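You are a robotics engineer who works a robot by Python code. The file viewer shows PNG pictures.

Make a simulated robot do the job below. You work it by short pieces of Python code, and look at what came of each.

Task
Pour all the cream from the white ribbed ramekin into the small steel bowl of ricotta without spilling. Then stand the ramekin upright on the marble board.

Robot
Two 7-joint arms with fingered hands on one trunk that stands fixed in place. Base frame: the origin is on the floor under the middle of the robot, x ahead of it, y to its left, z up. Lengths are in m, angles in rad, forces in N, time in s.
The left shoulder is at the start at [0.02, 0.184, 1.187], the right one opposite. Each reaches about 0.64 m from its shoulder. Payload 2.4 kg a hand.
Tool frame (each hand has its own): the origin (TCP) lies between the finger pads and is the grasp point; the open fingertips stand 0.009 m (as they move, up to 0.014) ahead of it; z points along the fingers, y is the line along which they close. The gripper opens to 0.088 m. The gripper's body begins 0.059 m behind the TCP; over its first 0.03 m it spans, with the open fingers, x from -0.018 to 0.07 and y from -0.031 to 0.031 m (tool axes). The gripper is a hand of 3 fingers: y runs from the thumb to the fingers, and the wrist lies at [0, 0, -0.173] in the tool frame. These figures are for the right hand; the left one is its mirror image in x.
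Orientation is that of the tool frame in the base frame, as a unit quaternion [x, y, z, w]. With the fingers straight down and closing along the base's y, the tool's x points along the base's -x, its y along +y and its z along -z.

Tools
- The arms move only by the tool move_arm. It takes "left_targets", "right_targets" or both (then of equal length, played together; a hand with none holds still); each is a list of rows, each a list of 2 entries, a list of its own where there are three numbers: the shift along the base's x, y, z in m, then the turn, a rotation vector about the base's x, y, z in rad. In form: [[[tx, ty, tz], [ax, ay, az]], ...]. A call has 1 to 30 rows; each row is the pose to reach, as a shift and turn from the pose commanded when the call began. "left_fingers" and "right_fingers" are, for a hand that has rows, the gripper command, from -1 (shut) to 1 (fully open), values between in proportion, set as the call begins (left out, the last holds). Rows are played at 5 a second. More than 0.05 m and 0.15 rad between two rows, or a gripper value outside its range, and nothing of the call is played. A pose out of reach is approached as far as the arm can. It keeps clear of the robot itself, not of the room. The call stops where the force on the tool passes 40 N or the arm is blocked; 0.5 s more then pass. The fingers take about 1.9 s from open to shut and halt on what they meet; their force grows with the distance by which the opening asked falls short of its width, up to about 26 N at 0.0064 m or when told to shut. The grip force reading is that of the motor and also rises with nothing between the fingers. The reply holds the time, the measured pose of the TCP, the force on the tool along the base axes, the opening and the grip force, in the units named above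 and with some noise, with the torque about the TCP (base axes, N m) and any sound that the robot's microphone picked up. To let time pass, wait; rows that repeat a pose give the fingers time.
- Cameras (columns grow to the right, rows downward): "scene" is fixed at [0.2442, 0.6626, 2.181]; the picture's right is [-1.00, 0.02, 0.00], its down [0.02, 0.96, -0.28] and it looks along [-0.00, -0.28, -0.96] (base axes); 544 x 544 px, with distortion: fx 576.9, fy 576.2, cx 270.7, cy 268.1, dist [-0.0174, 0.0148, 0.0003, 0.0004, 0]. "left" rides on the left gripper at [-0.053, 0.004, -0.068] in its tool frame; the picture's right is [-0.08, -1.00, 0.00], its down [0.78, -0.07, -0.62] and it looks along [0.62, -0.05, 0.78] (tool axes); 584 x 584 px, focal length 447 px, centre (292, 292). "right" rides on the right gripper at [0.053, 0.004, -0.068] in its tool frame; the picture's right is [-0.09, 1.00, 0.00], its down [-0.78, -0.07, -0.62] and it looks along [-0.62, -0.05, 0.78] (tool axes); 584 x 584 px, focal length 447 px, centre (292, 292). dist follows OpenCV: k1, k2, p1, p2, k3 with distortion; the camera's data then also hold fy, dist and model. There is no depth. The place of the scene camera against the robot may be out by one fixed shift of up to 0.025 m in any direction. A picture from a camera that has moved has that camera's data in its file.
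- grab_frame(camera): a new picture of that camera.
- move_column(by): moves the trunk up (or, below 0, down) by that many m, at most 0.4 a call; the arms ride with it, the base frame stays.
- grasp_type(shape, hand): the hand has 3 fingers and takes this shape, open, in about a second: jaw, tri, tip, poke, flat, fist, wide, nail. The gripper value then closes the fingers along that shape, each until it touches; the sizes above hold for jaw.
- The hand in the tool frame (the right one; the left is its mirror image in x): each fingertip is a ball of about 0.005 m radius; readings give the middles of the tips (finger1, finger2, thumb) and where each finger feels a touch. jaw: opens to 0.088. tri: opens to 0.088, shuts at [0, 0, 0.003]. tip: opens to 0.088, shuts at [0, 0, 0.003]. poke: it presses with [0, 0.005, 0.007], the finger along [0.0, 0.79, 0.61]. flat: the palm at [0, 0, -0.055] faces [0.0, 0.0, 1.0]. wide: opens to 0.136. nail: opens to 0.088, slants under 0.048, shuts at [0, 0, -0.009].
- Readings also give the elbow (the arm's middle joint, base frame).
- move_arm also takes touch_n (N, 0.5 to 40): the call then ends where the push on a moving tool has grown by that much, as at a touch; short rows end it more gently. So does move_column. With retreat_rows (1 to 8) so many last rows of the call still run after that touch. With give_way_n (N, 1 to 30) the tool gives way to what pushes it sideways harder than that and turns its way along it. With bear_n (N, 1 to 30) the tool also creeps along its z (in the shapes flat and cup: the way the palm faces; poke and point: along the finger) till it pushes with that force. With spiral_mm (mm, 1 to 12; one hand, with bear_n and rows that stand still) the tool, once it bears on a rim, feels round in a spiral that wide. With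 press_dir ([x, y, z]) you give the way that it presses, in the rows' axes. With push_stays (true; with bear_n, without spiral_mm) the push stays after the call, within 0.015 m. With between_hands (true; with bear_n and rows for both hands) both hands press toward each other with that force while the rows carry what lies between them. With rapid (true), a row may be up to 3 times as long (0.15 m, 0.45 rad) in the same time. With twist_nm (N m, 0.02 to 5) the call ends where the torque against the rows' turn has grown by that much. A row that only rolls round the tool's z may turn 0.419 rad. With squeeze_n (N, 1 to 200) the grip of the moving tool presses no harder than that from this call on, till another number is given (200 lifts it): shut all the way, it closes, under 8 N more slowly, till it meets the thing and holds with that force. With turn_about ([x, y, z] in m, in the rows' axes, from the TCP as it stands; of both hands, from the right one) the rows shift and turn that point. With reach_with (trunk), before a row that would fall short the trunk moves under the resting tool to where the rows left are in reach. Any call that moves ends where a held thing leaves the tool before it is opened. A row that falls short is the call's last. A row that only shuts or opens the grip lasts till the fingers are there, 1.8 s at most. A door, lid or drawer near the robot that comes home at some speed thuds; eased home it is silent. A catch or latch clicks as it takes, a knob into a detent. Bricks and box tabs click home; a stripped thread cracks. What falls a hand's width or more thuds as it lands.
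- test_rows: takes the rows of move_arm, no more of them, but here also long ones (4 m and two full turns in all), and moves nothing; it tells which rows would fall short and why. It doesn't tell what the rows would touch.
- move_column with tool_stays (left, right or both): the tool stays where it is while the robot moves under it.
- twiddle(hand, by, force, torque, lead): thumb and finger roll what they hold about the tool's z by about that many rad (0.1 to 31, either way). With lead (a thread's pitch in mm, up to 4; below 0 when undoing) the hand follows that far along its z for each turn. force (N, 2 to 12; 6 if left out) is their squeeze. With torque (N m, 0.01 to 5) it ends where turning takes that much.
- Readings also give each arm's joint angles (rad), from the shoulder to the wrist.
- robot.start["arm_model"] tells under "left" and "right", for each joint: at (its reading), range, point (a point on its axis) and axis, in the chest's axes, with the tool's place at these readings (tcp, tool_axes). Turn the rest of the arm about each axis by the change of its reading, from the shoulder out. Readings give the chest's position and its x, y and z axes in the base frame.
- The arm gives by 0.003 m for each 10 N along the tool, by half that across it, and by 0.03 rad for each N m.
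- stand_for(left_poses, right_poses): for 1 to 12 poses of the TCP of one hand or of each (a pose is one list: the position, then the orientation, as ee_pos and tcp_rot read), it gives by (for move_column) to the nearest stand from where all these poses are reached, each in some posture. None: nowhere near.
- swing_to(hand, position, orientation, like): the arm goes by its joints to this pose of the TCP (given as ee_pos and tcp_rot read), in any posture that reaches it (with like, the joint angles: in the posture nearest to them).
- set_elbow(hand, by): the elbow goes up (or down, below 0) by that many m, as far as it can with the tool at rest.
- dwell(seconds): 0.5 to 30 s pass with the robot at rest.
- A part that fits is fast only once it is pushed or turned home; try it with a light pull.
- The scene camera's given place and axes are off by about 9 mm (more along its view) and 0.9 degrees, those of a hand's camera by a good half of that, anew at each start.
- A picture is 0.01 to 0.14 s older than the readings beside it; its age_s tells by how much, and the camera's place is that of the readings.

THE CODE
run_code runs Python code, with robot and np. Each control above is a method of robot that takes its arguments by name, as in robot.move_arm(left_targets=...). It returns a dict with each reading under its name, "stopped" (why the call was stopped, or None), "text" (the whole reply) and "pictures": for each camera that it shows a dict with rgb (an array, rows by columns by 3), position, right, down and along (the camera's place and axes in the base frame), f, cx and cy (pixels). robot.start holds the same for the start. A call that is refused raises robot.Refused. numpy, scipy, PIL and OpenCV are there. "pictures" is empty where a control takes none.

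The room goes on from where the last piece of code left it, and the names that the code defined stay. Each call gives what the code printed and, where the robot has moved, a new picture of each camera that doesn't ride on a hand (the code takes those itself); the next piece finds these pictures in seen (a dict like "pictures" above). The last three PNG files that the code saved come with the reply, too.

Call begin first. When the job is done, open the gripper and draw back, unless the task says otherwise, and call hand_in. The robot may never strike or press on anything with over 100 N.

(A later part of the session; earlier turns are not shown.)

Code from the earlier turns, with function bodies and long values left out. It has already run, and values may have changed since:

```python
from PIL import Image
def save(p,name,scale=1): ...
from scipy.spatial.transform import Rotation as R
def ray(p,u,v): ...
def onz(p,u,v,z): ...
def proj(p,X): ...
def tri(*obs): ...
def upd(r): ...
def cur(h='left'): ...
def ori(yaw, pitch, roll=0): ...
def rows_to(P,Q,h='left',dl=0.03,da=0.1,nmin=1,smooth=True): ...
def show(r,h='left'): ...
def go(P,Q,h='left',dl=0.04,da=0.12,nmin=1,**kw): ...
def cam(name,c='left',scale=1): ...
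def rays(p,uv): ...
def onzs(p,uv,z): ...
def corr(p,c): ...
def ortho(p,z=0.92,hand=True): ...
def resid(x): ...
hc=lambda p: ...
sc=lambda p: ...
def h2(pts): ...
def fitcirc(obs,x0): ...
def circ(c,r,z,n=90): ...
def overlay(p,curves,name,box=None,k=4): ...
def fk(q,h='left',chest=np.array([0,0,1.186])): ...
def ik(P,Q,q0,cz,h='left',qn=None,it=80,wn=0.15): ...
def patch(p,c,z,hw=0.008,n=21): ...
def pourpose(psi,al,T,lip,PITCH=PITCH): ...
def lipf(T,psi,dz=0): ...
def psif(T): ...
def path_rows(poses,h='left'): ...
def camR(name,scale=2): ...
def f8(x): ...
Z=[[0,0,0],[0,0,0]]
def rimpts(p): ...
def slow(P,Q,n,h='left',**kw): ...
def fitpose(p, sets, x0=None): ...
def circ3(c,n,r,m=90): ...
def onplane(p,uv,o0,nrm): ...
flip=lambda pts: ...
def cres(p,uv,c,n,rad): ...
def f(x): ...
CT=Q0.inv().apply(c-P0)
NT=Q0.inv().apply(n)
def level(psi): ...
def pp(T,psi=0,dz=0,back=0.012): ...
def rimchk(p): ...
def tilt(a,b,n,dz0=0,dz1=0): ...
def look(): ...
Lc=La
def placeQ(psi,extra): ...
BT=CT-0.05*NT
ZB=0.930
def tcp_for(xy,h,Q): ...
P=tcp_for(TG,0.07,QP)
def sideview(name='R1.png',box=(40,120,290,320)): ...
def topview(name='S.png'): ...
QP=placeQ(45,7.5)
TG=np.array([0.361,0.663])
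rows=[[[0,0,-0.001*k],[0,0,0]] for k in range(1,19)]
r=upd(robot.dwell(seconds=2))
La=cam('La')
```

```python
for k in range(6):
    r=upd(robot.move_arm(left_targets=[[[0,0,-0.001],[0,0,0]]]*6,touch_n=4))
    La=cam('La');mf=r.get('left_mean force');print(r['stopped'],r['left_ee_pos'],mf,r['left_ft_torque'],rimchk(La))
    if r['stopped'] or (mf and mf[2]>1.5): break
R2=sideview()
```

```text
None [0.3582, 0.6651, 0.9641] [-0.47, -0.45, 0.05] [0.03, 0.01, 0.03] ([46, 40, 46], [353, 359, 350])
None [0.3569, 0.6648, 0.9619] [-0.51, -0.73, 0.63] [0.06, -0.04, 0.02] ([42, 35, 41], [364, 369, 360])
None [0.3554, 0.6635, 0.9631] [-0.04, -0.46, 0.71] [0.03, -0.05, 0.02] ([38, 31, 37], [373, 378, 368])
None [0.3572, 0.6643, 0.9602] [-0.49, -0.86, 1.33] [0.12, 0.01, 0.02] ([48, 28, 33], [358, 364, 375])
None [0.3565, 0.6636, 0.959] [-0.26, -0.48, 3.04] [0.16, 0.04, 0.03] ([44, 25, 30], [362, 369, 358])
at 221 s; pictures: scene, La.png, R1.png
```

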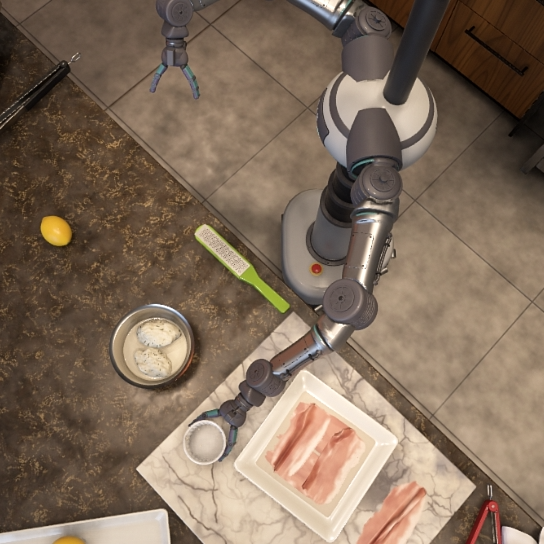

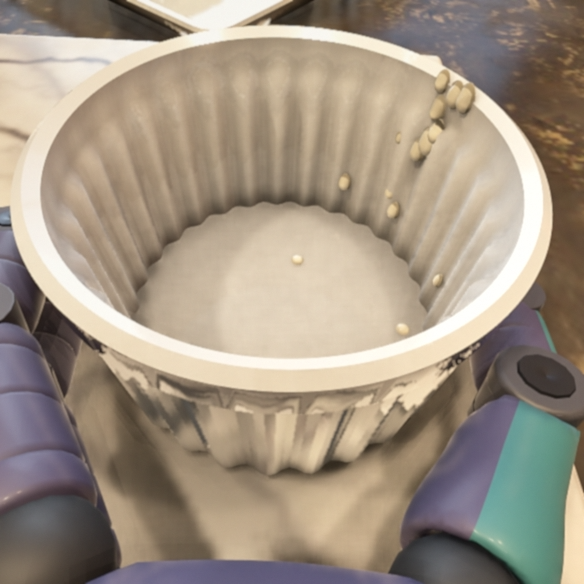

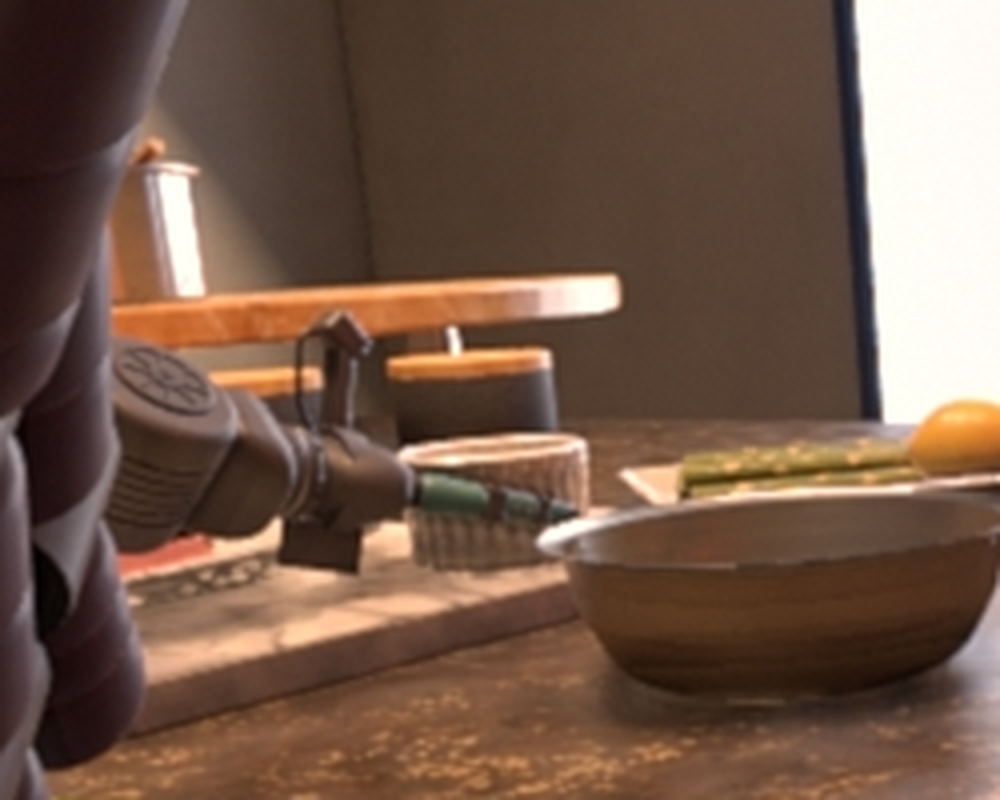

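```python
r=upd(robot.move_arm(left_targets=[Z]*5,left_fingers=-1,squeeze_n=4));show(r)
r=upd(robot.move_arm(left_targets=[Z]*5,left_fingers=0.33));show(r)
r=upd(robot.move_arm(left_targets=[Z]*5,left_fingers=0.52));show(r);print(r['text'])
La=cam('La');R2=sideview();S2=topview()
```

```text
t 222.3 stop None pos [0.3573, 0.6643, 0.9587] q [-0.293, 0.743, 0.243, 0.55] F [0.2, 0.2, 2.1] T [-0.02, 0.04, 0.0] w 0.0798 g 3.9 
  J [1.667, 1.408, 0.901, 0.941, -0.227, 0.274, 0.649] elb [0.0821, 0.4172, 1.0907] chest [0.0006, 0.001, 1.1046]
t 224.2 stop None pos [0.3576, 0.6645, 0.9583] q [-0.294, 0.743, 0.243, 0.55] F [0.1, -0.2, -0.1] T [0.02, 0.02, 0.02] w 0.0883 g 0.0 
  J [1.663, 1.407, 0.902, 0.939, -0.229, 0.272, 0.654] elb [0.0786, 0.416, 1.0933] chest [0.0007, 0.0011, 1.1046]
t 226.0 stop None pos [0.3576, 0.6645, 0.9583] q [-0.294, 0.743, 0.243, 0.55] F [0.2, 0.9, 0.1] T [0.0, -0.01, 0.01] w 0.1017 g 0.1 
  J [1.663, 1.407, 0.902, 0.939, -0.229, 0.272, 0.654] elb [0.0786, 0.416, 1.0933] chest [0.0007, 0.0011, 1.1046]
clock: 226.0
left_ee_pos: [0.3576, 0.6645, 0.9583]
left_tcp_rot: [-0.294, 0.743, 0.243, 0.55]
left_contact_force: [0.2, 0.9, 0.1]
left_mean force: [-0.06, -0.02, 0.18]
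left_ft_torque: [0.0, -0.01, 0.01]
left_width: 0.1017
left_grasp_force: 0.1
left_shape: wide
left_fingertips: [[-0.0076, 0.0574, -0.0012], [0.008, 0.0579, -0.0012], [0.0005, -0.0581, -0.0025]]
left_joint angles: [1.663, 1.407, 0.902, 0.939, -0.229, 0.272, 0.654]
left_elbow: [0.0786, 0.416, 1.0933]
right_ee_pos: [0.4411, -0.0818, 1.0402]
right_tcp_rot: [-0.622, 0.713, 0.213, 0.243]
right_contact_force: [-0.4, -0.1, -0.1]
right_mean force: [0.11, 0.06, 0.02]
right_ft_torque: [-0.03, -0.01, 0.01]
right_width: 0.0881
right_grasp_force: 0.2
right_shape: jaw
right_fingertips: [[0.0071, 0.0491, 0.0033], [-0.0084, 0.0491, 0.0031], [-0.0007, -0.0499, 0.0034]]
right_joint angles: [1.892, 0.548, 1.302, 1.169, -0.757, -1.171, -2.522]
right_elbow: [0.2271, -0.2887, 1.1653]
left joints allow a turn about the tool's z of: [6.283, -3.316]
trunk travel left (down, up): [-0.317, 0.513]
chest position: [0.0007, 0.0011, 1.1046]
chest axes: [[1.0, 0.0, -0.0002], [0.0, 1.0, -0.0001], [0.0002, 0.0001, 1.0]]
at 226 s; pictures: scene, La.png, R1.png, S.png
```

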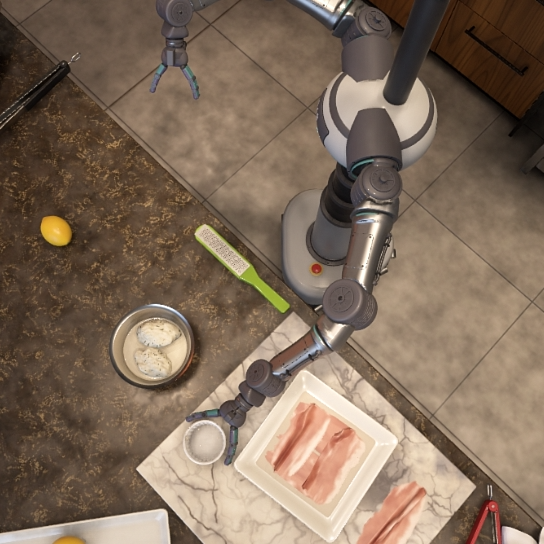

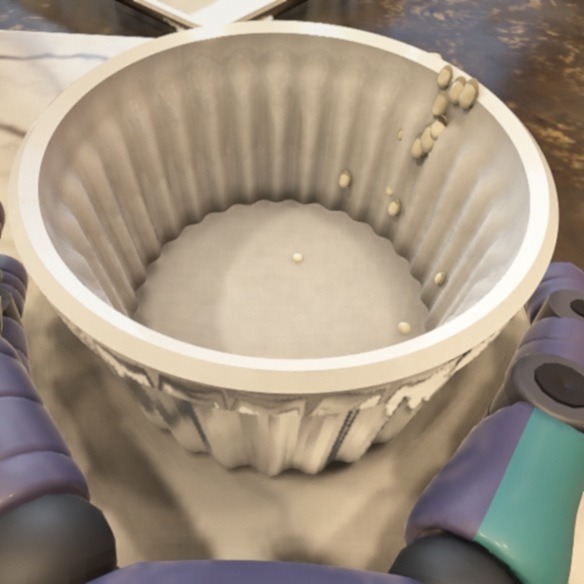

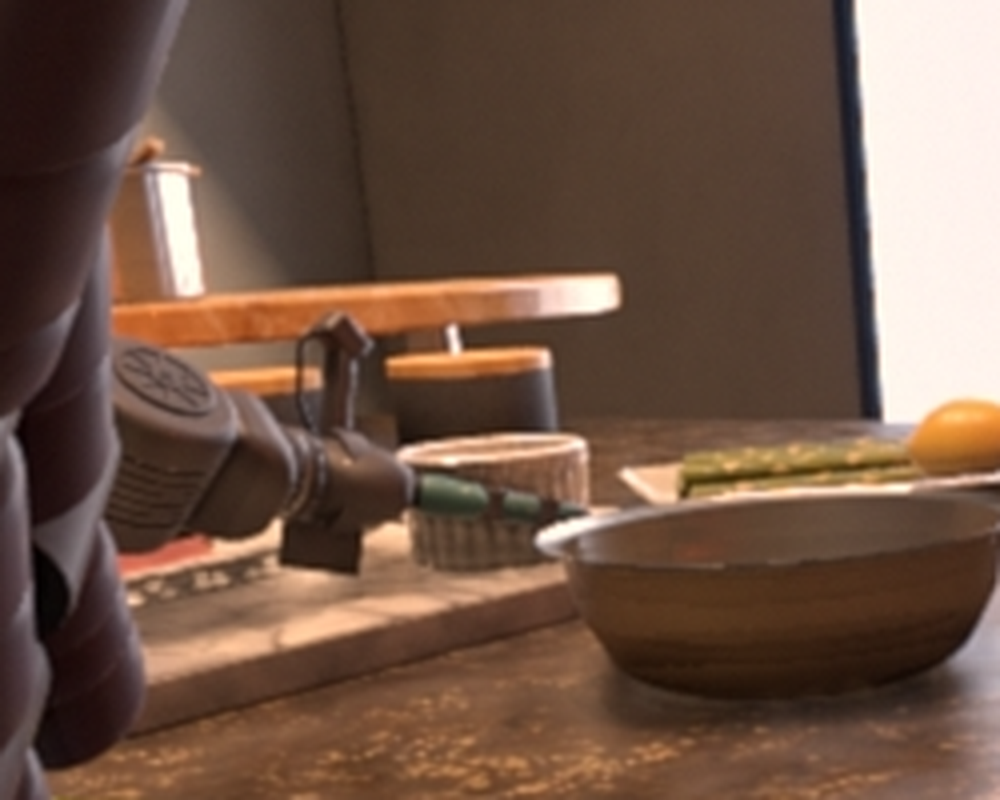

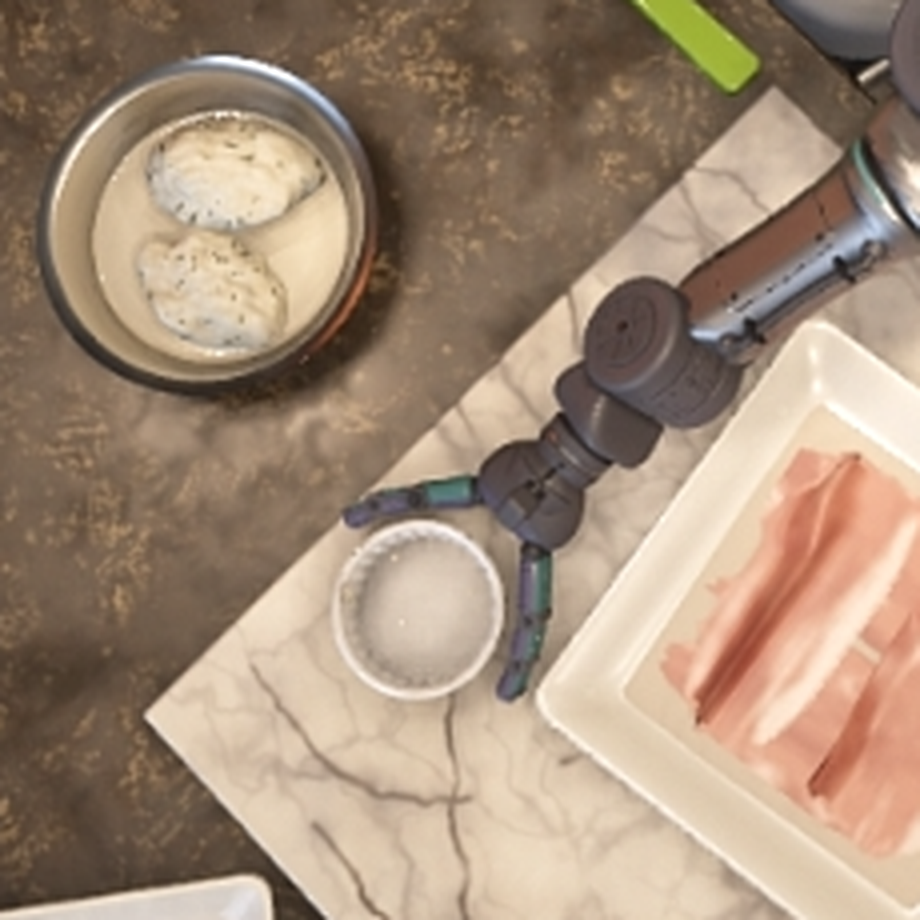

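```python
P0,Q0=cur();h45=np.array([0.707,0.707,0])
r=slow(P0-0.02*h45+[0,0,0.035],Q0,10,touch_n=4)
r=slow(P0-0.05*h45+[0,0,0.13],Q0,12)
r=go([0.36,0.52,1.14],ori(48,35))
La=cam('La',scale=2)
r=go([0.43,0.36,1.16],ori(20,42))
Lb=cam('Lb',scale=2)
r=go([0.38,0.24,1.18],ori(0,35),left_fingers=1)
r=upd(robot.dwell(seconds=2))
SF=robot.grab_frame(camera='scene')['pictures']['scene'];save(SF,'S.png',2)
```

```text
t 228.6 stop None pos [0.3431, 0.6499, 0.9949] q [-0.293, 0.743, 0.243, 0.551] F [-0.4, 0.6, -0.9] T [0.0, 0.02, 0.01] w 0.1017 g 0.1 
  J [1.984, 1.602, 0.897, 1.208, 0.218, 0.379, -0.072] elb [0.0377, 0.4264, 1.0924] chest [0.0007, 0.0011, 1.1046]
t 231.3 stop None pos [0.322, 0.63, 1.0863] q [-0.293, 0.744, 0.242, 0.55] F [-0.4, -0.2, 0.7] T [0.03, -0.03, 0.0] w 0.1017 g 0.1 
  J [2.091, 1.761, 1.302, 1.471, 0.665, 0.712, -0.812] elb [0.0024, 0.4272, 1.0869] chest [0.0006, 0.0011, 1.1046]
t 232.8 stop None pos [0.3602, 0.5191, 1.141] q [-0.363, 0.811, 0.191, 0.418] F [1.3, 0.6, -0.4] T [0.05, -0.02, -0.03] w 0.1017 g 0.1 
  J [2.199, 1.429, 1.433, 1.569, 0.897, 1.452, -0.728] elb [0.07, 0.42, 1.1358] chest [0.0006, 0.0012, 1.1046]
t 234.6 stop None pos [0.4293, 0.3599, 1.1589] q [-0.158, 0.899, 0.069, 0.402] F [-0.3, 0.4, 0.0] T [0.0, 0.01, 0.01] w 0.1017 g 0.0 
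  J [2.196, 1.134, 1.45, 1.592, 1.255, 1.405, -0.805] elb [0.1225, 0.3899, 1.1766] chest [0.0007, 0.001, 1.1046]
t 236.0 stop None pos [0.38, 0.2398, 1.181] q [-0.001, 0.887, 0.002, 0.463] F [0.3, 0.9, 0.9] T [0.03, -0.02, 0.0] w 0.1359 g 0.0 
  J [2.295, 1.157, 1.524, 2.04, 1.363, 1.384, -0.665] elb [0.112, 0.3918, 1.1842] chest [0.0007, 0.0011, 1.1046]
at 238 s; pictures: scene, La.png, Lb.png, S.png
```

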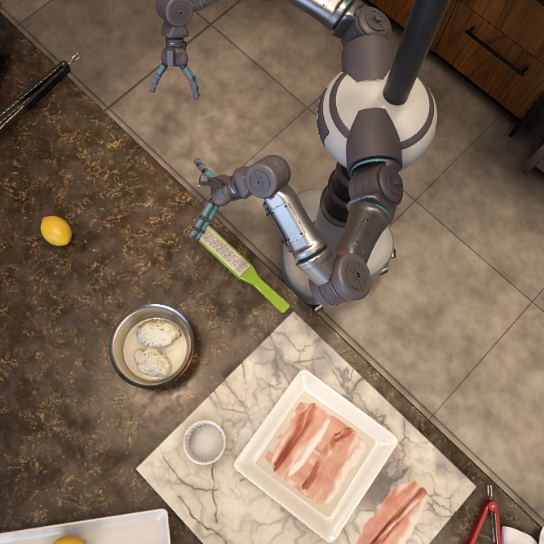

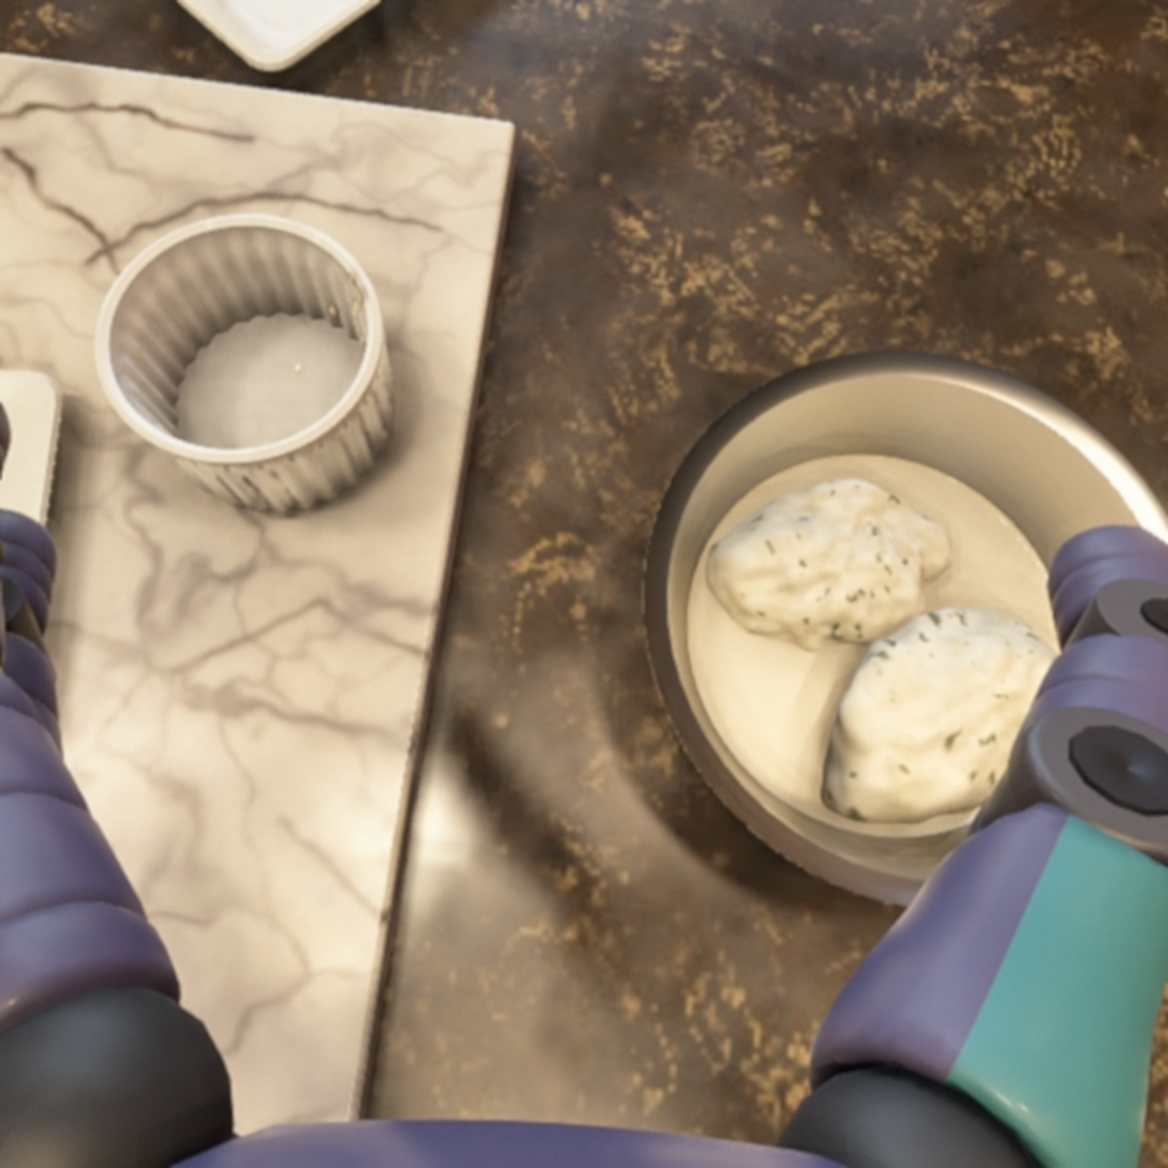

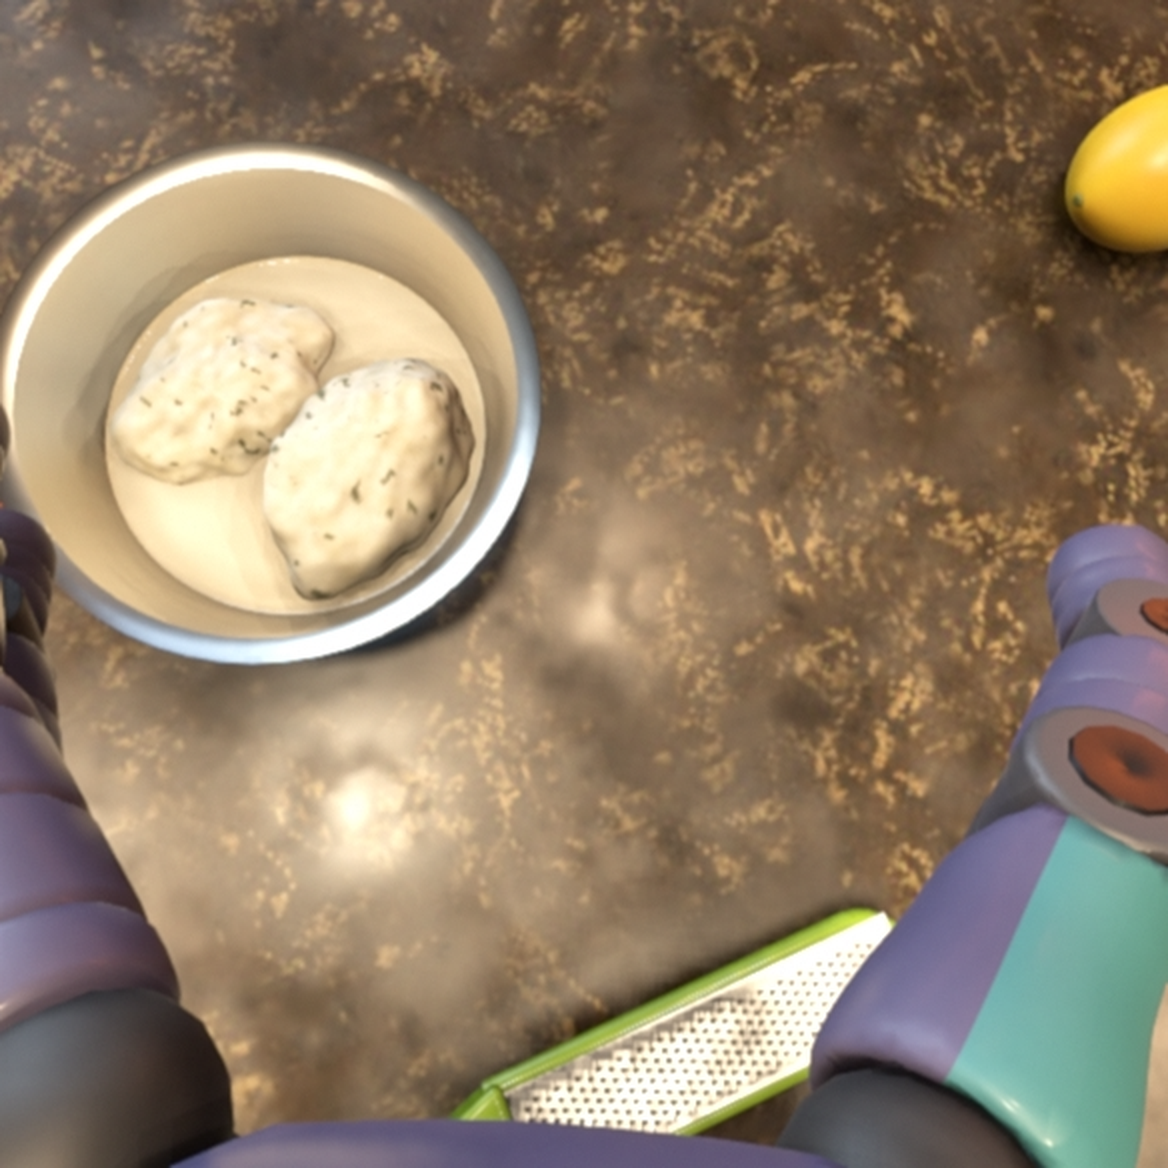

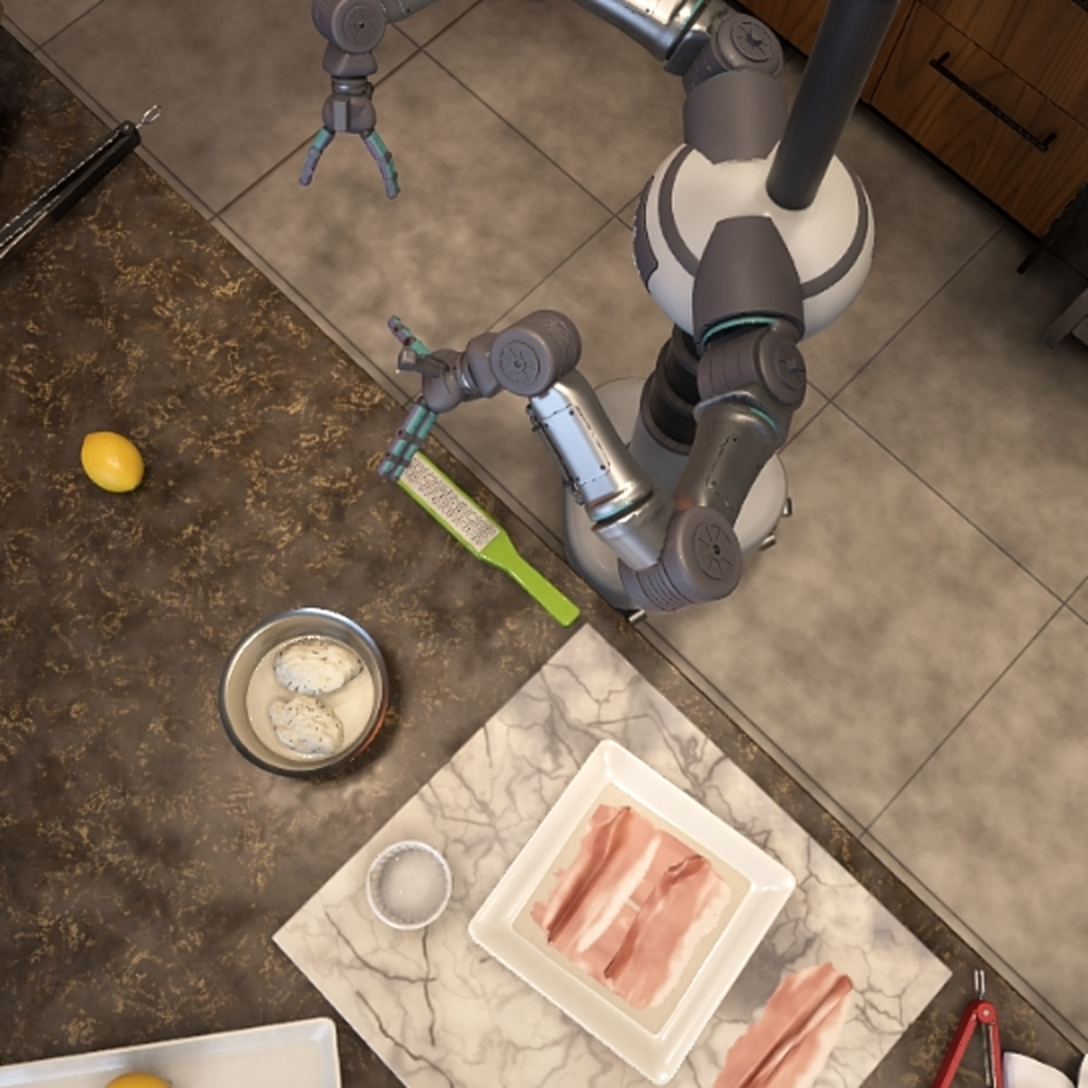

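Request:
hand_in()

```text
Handed in.
```

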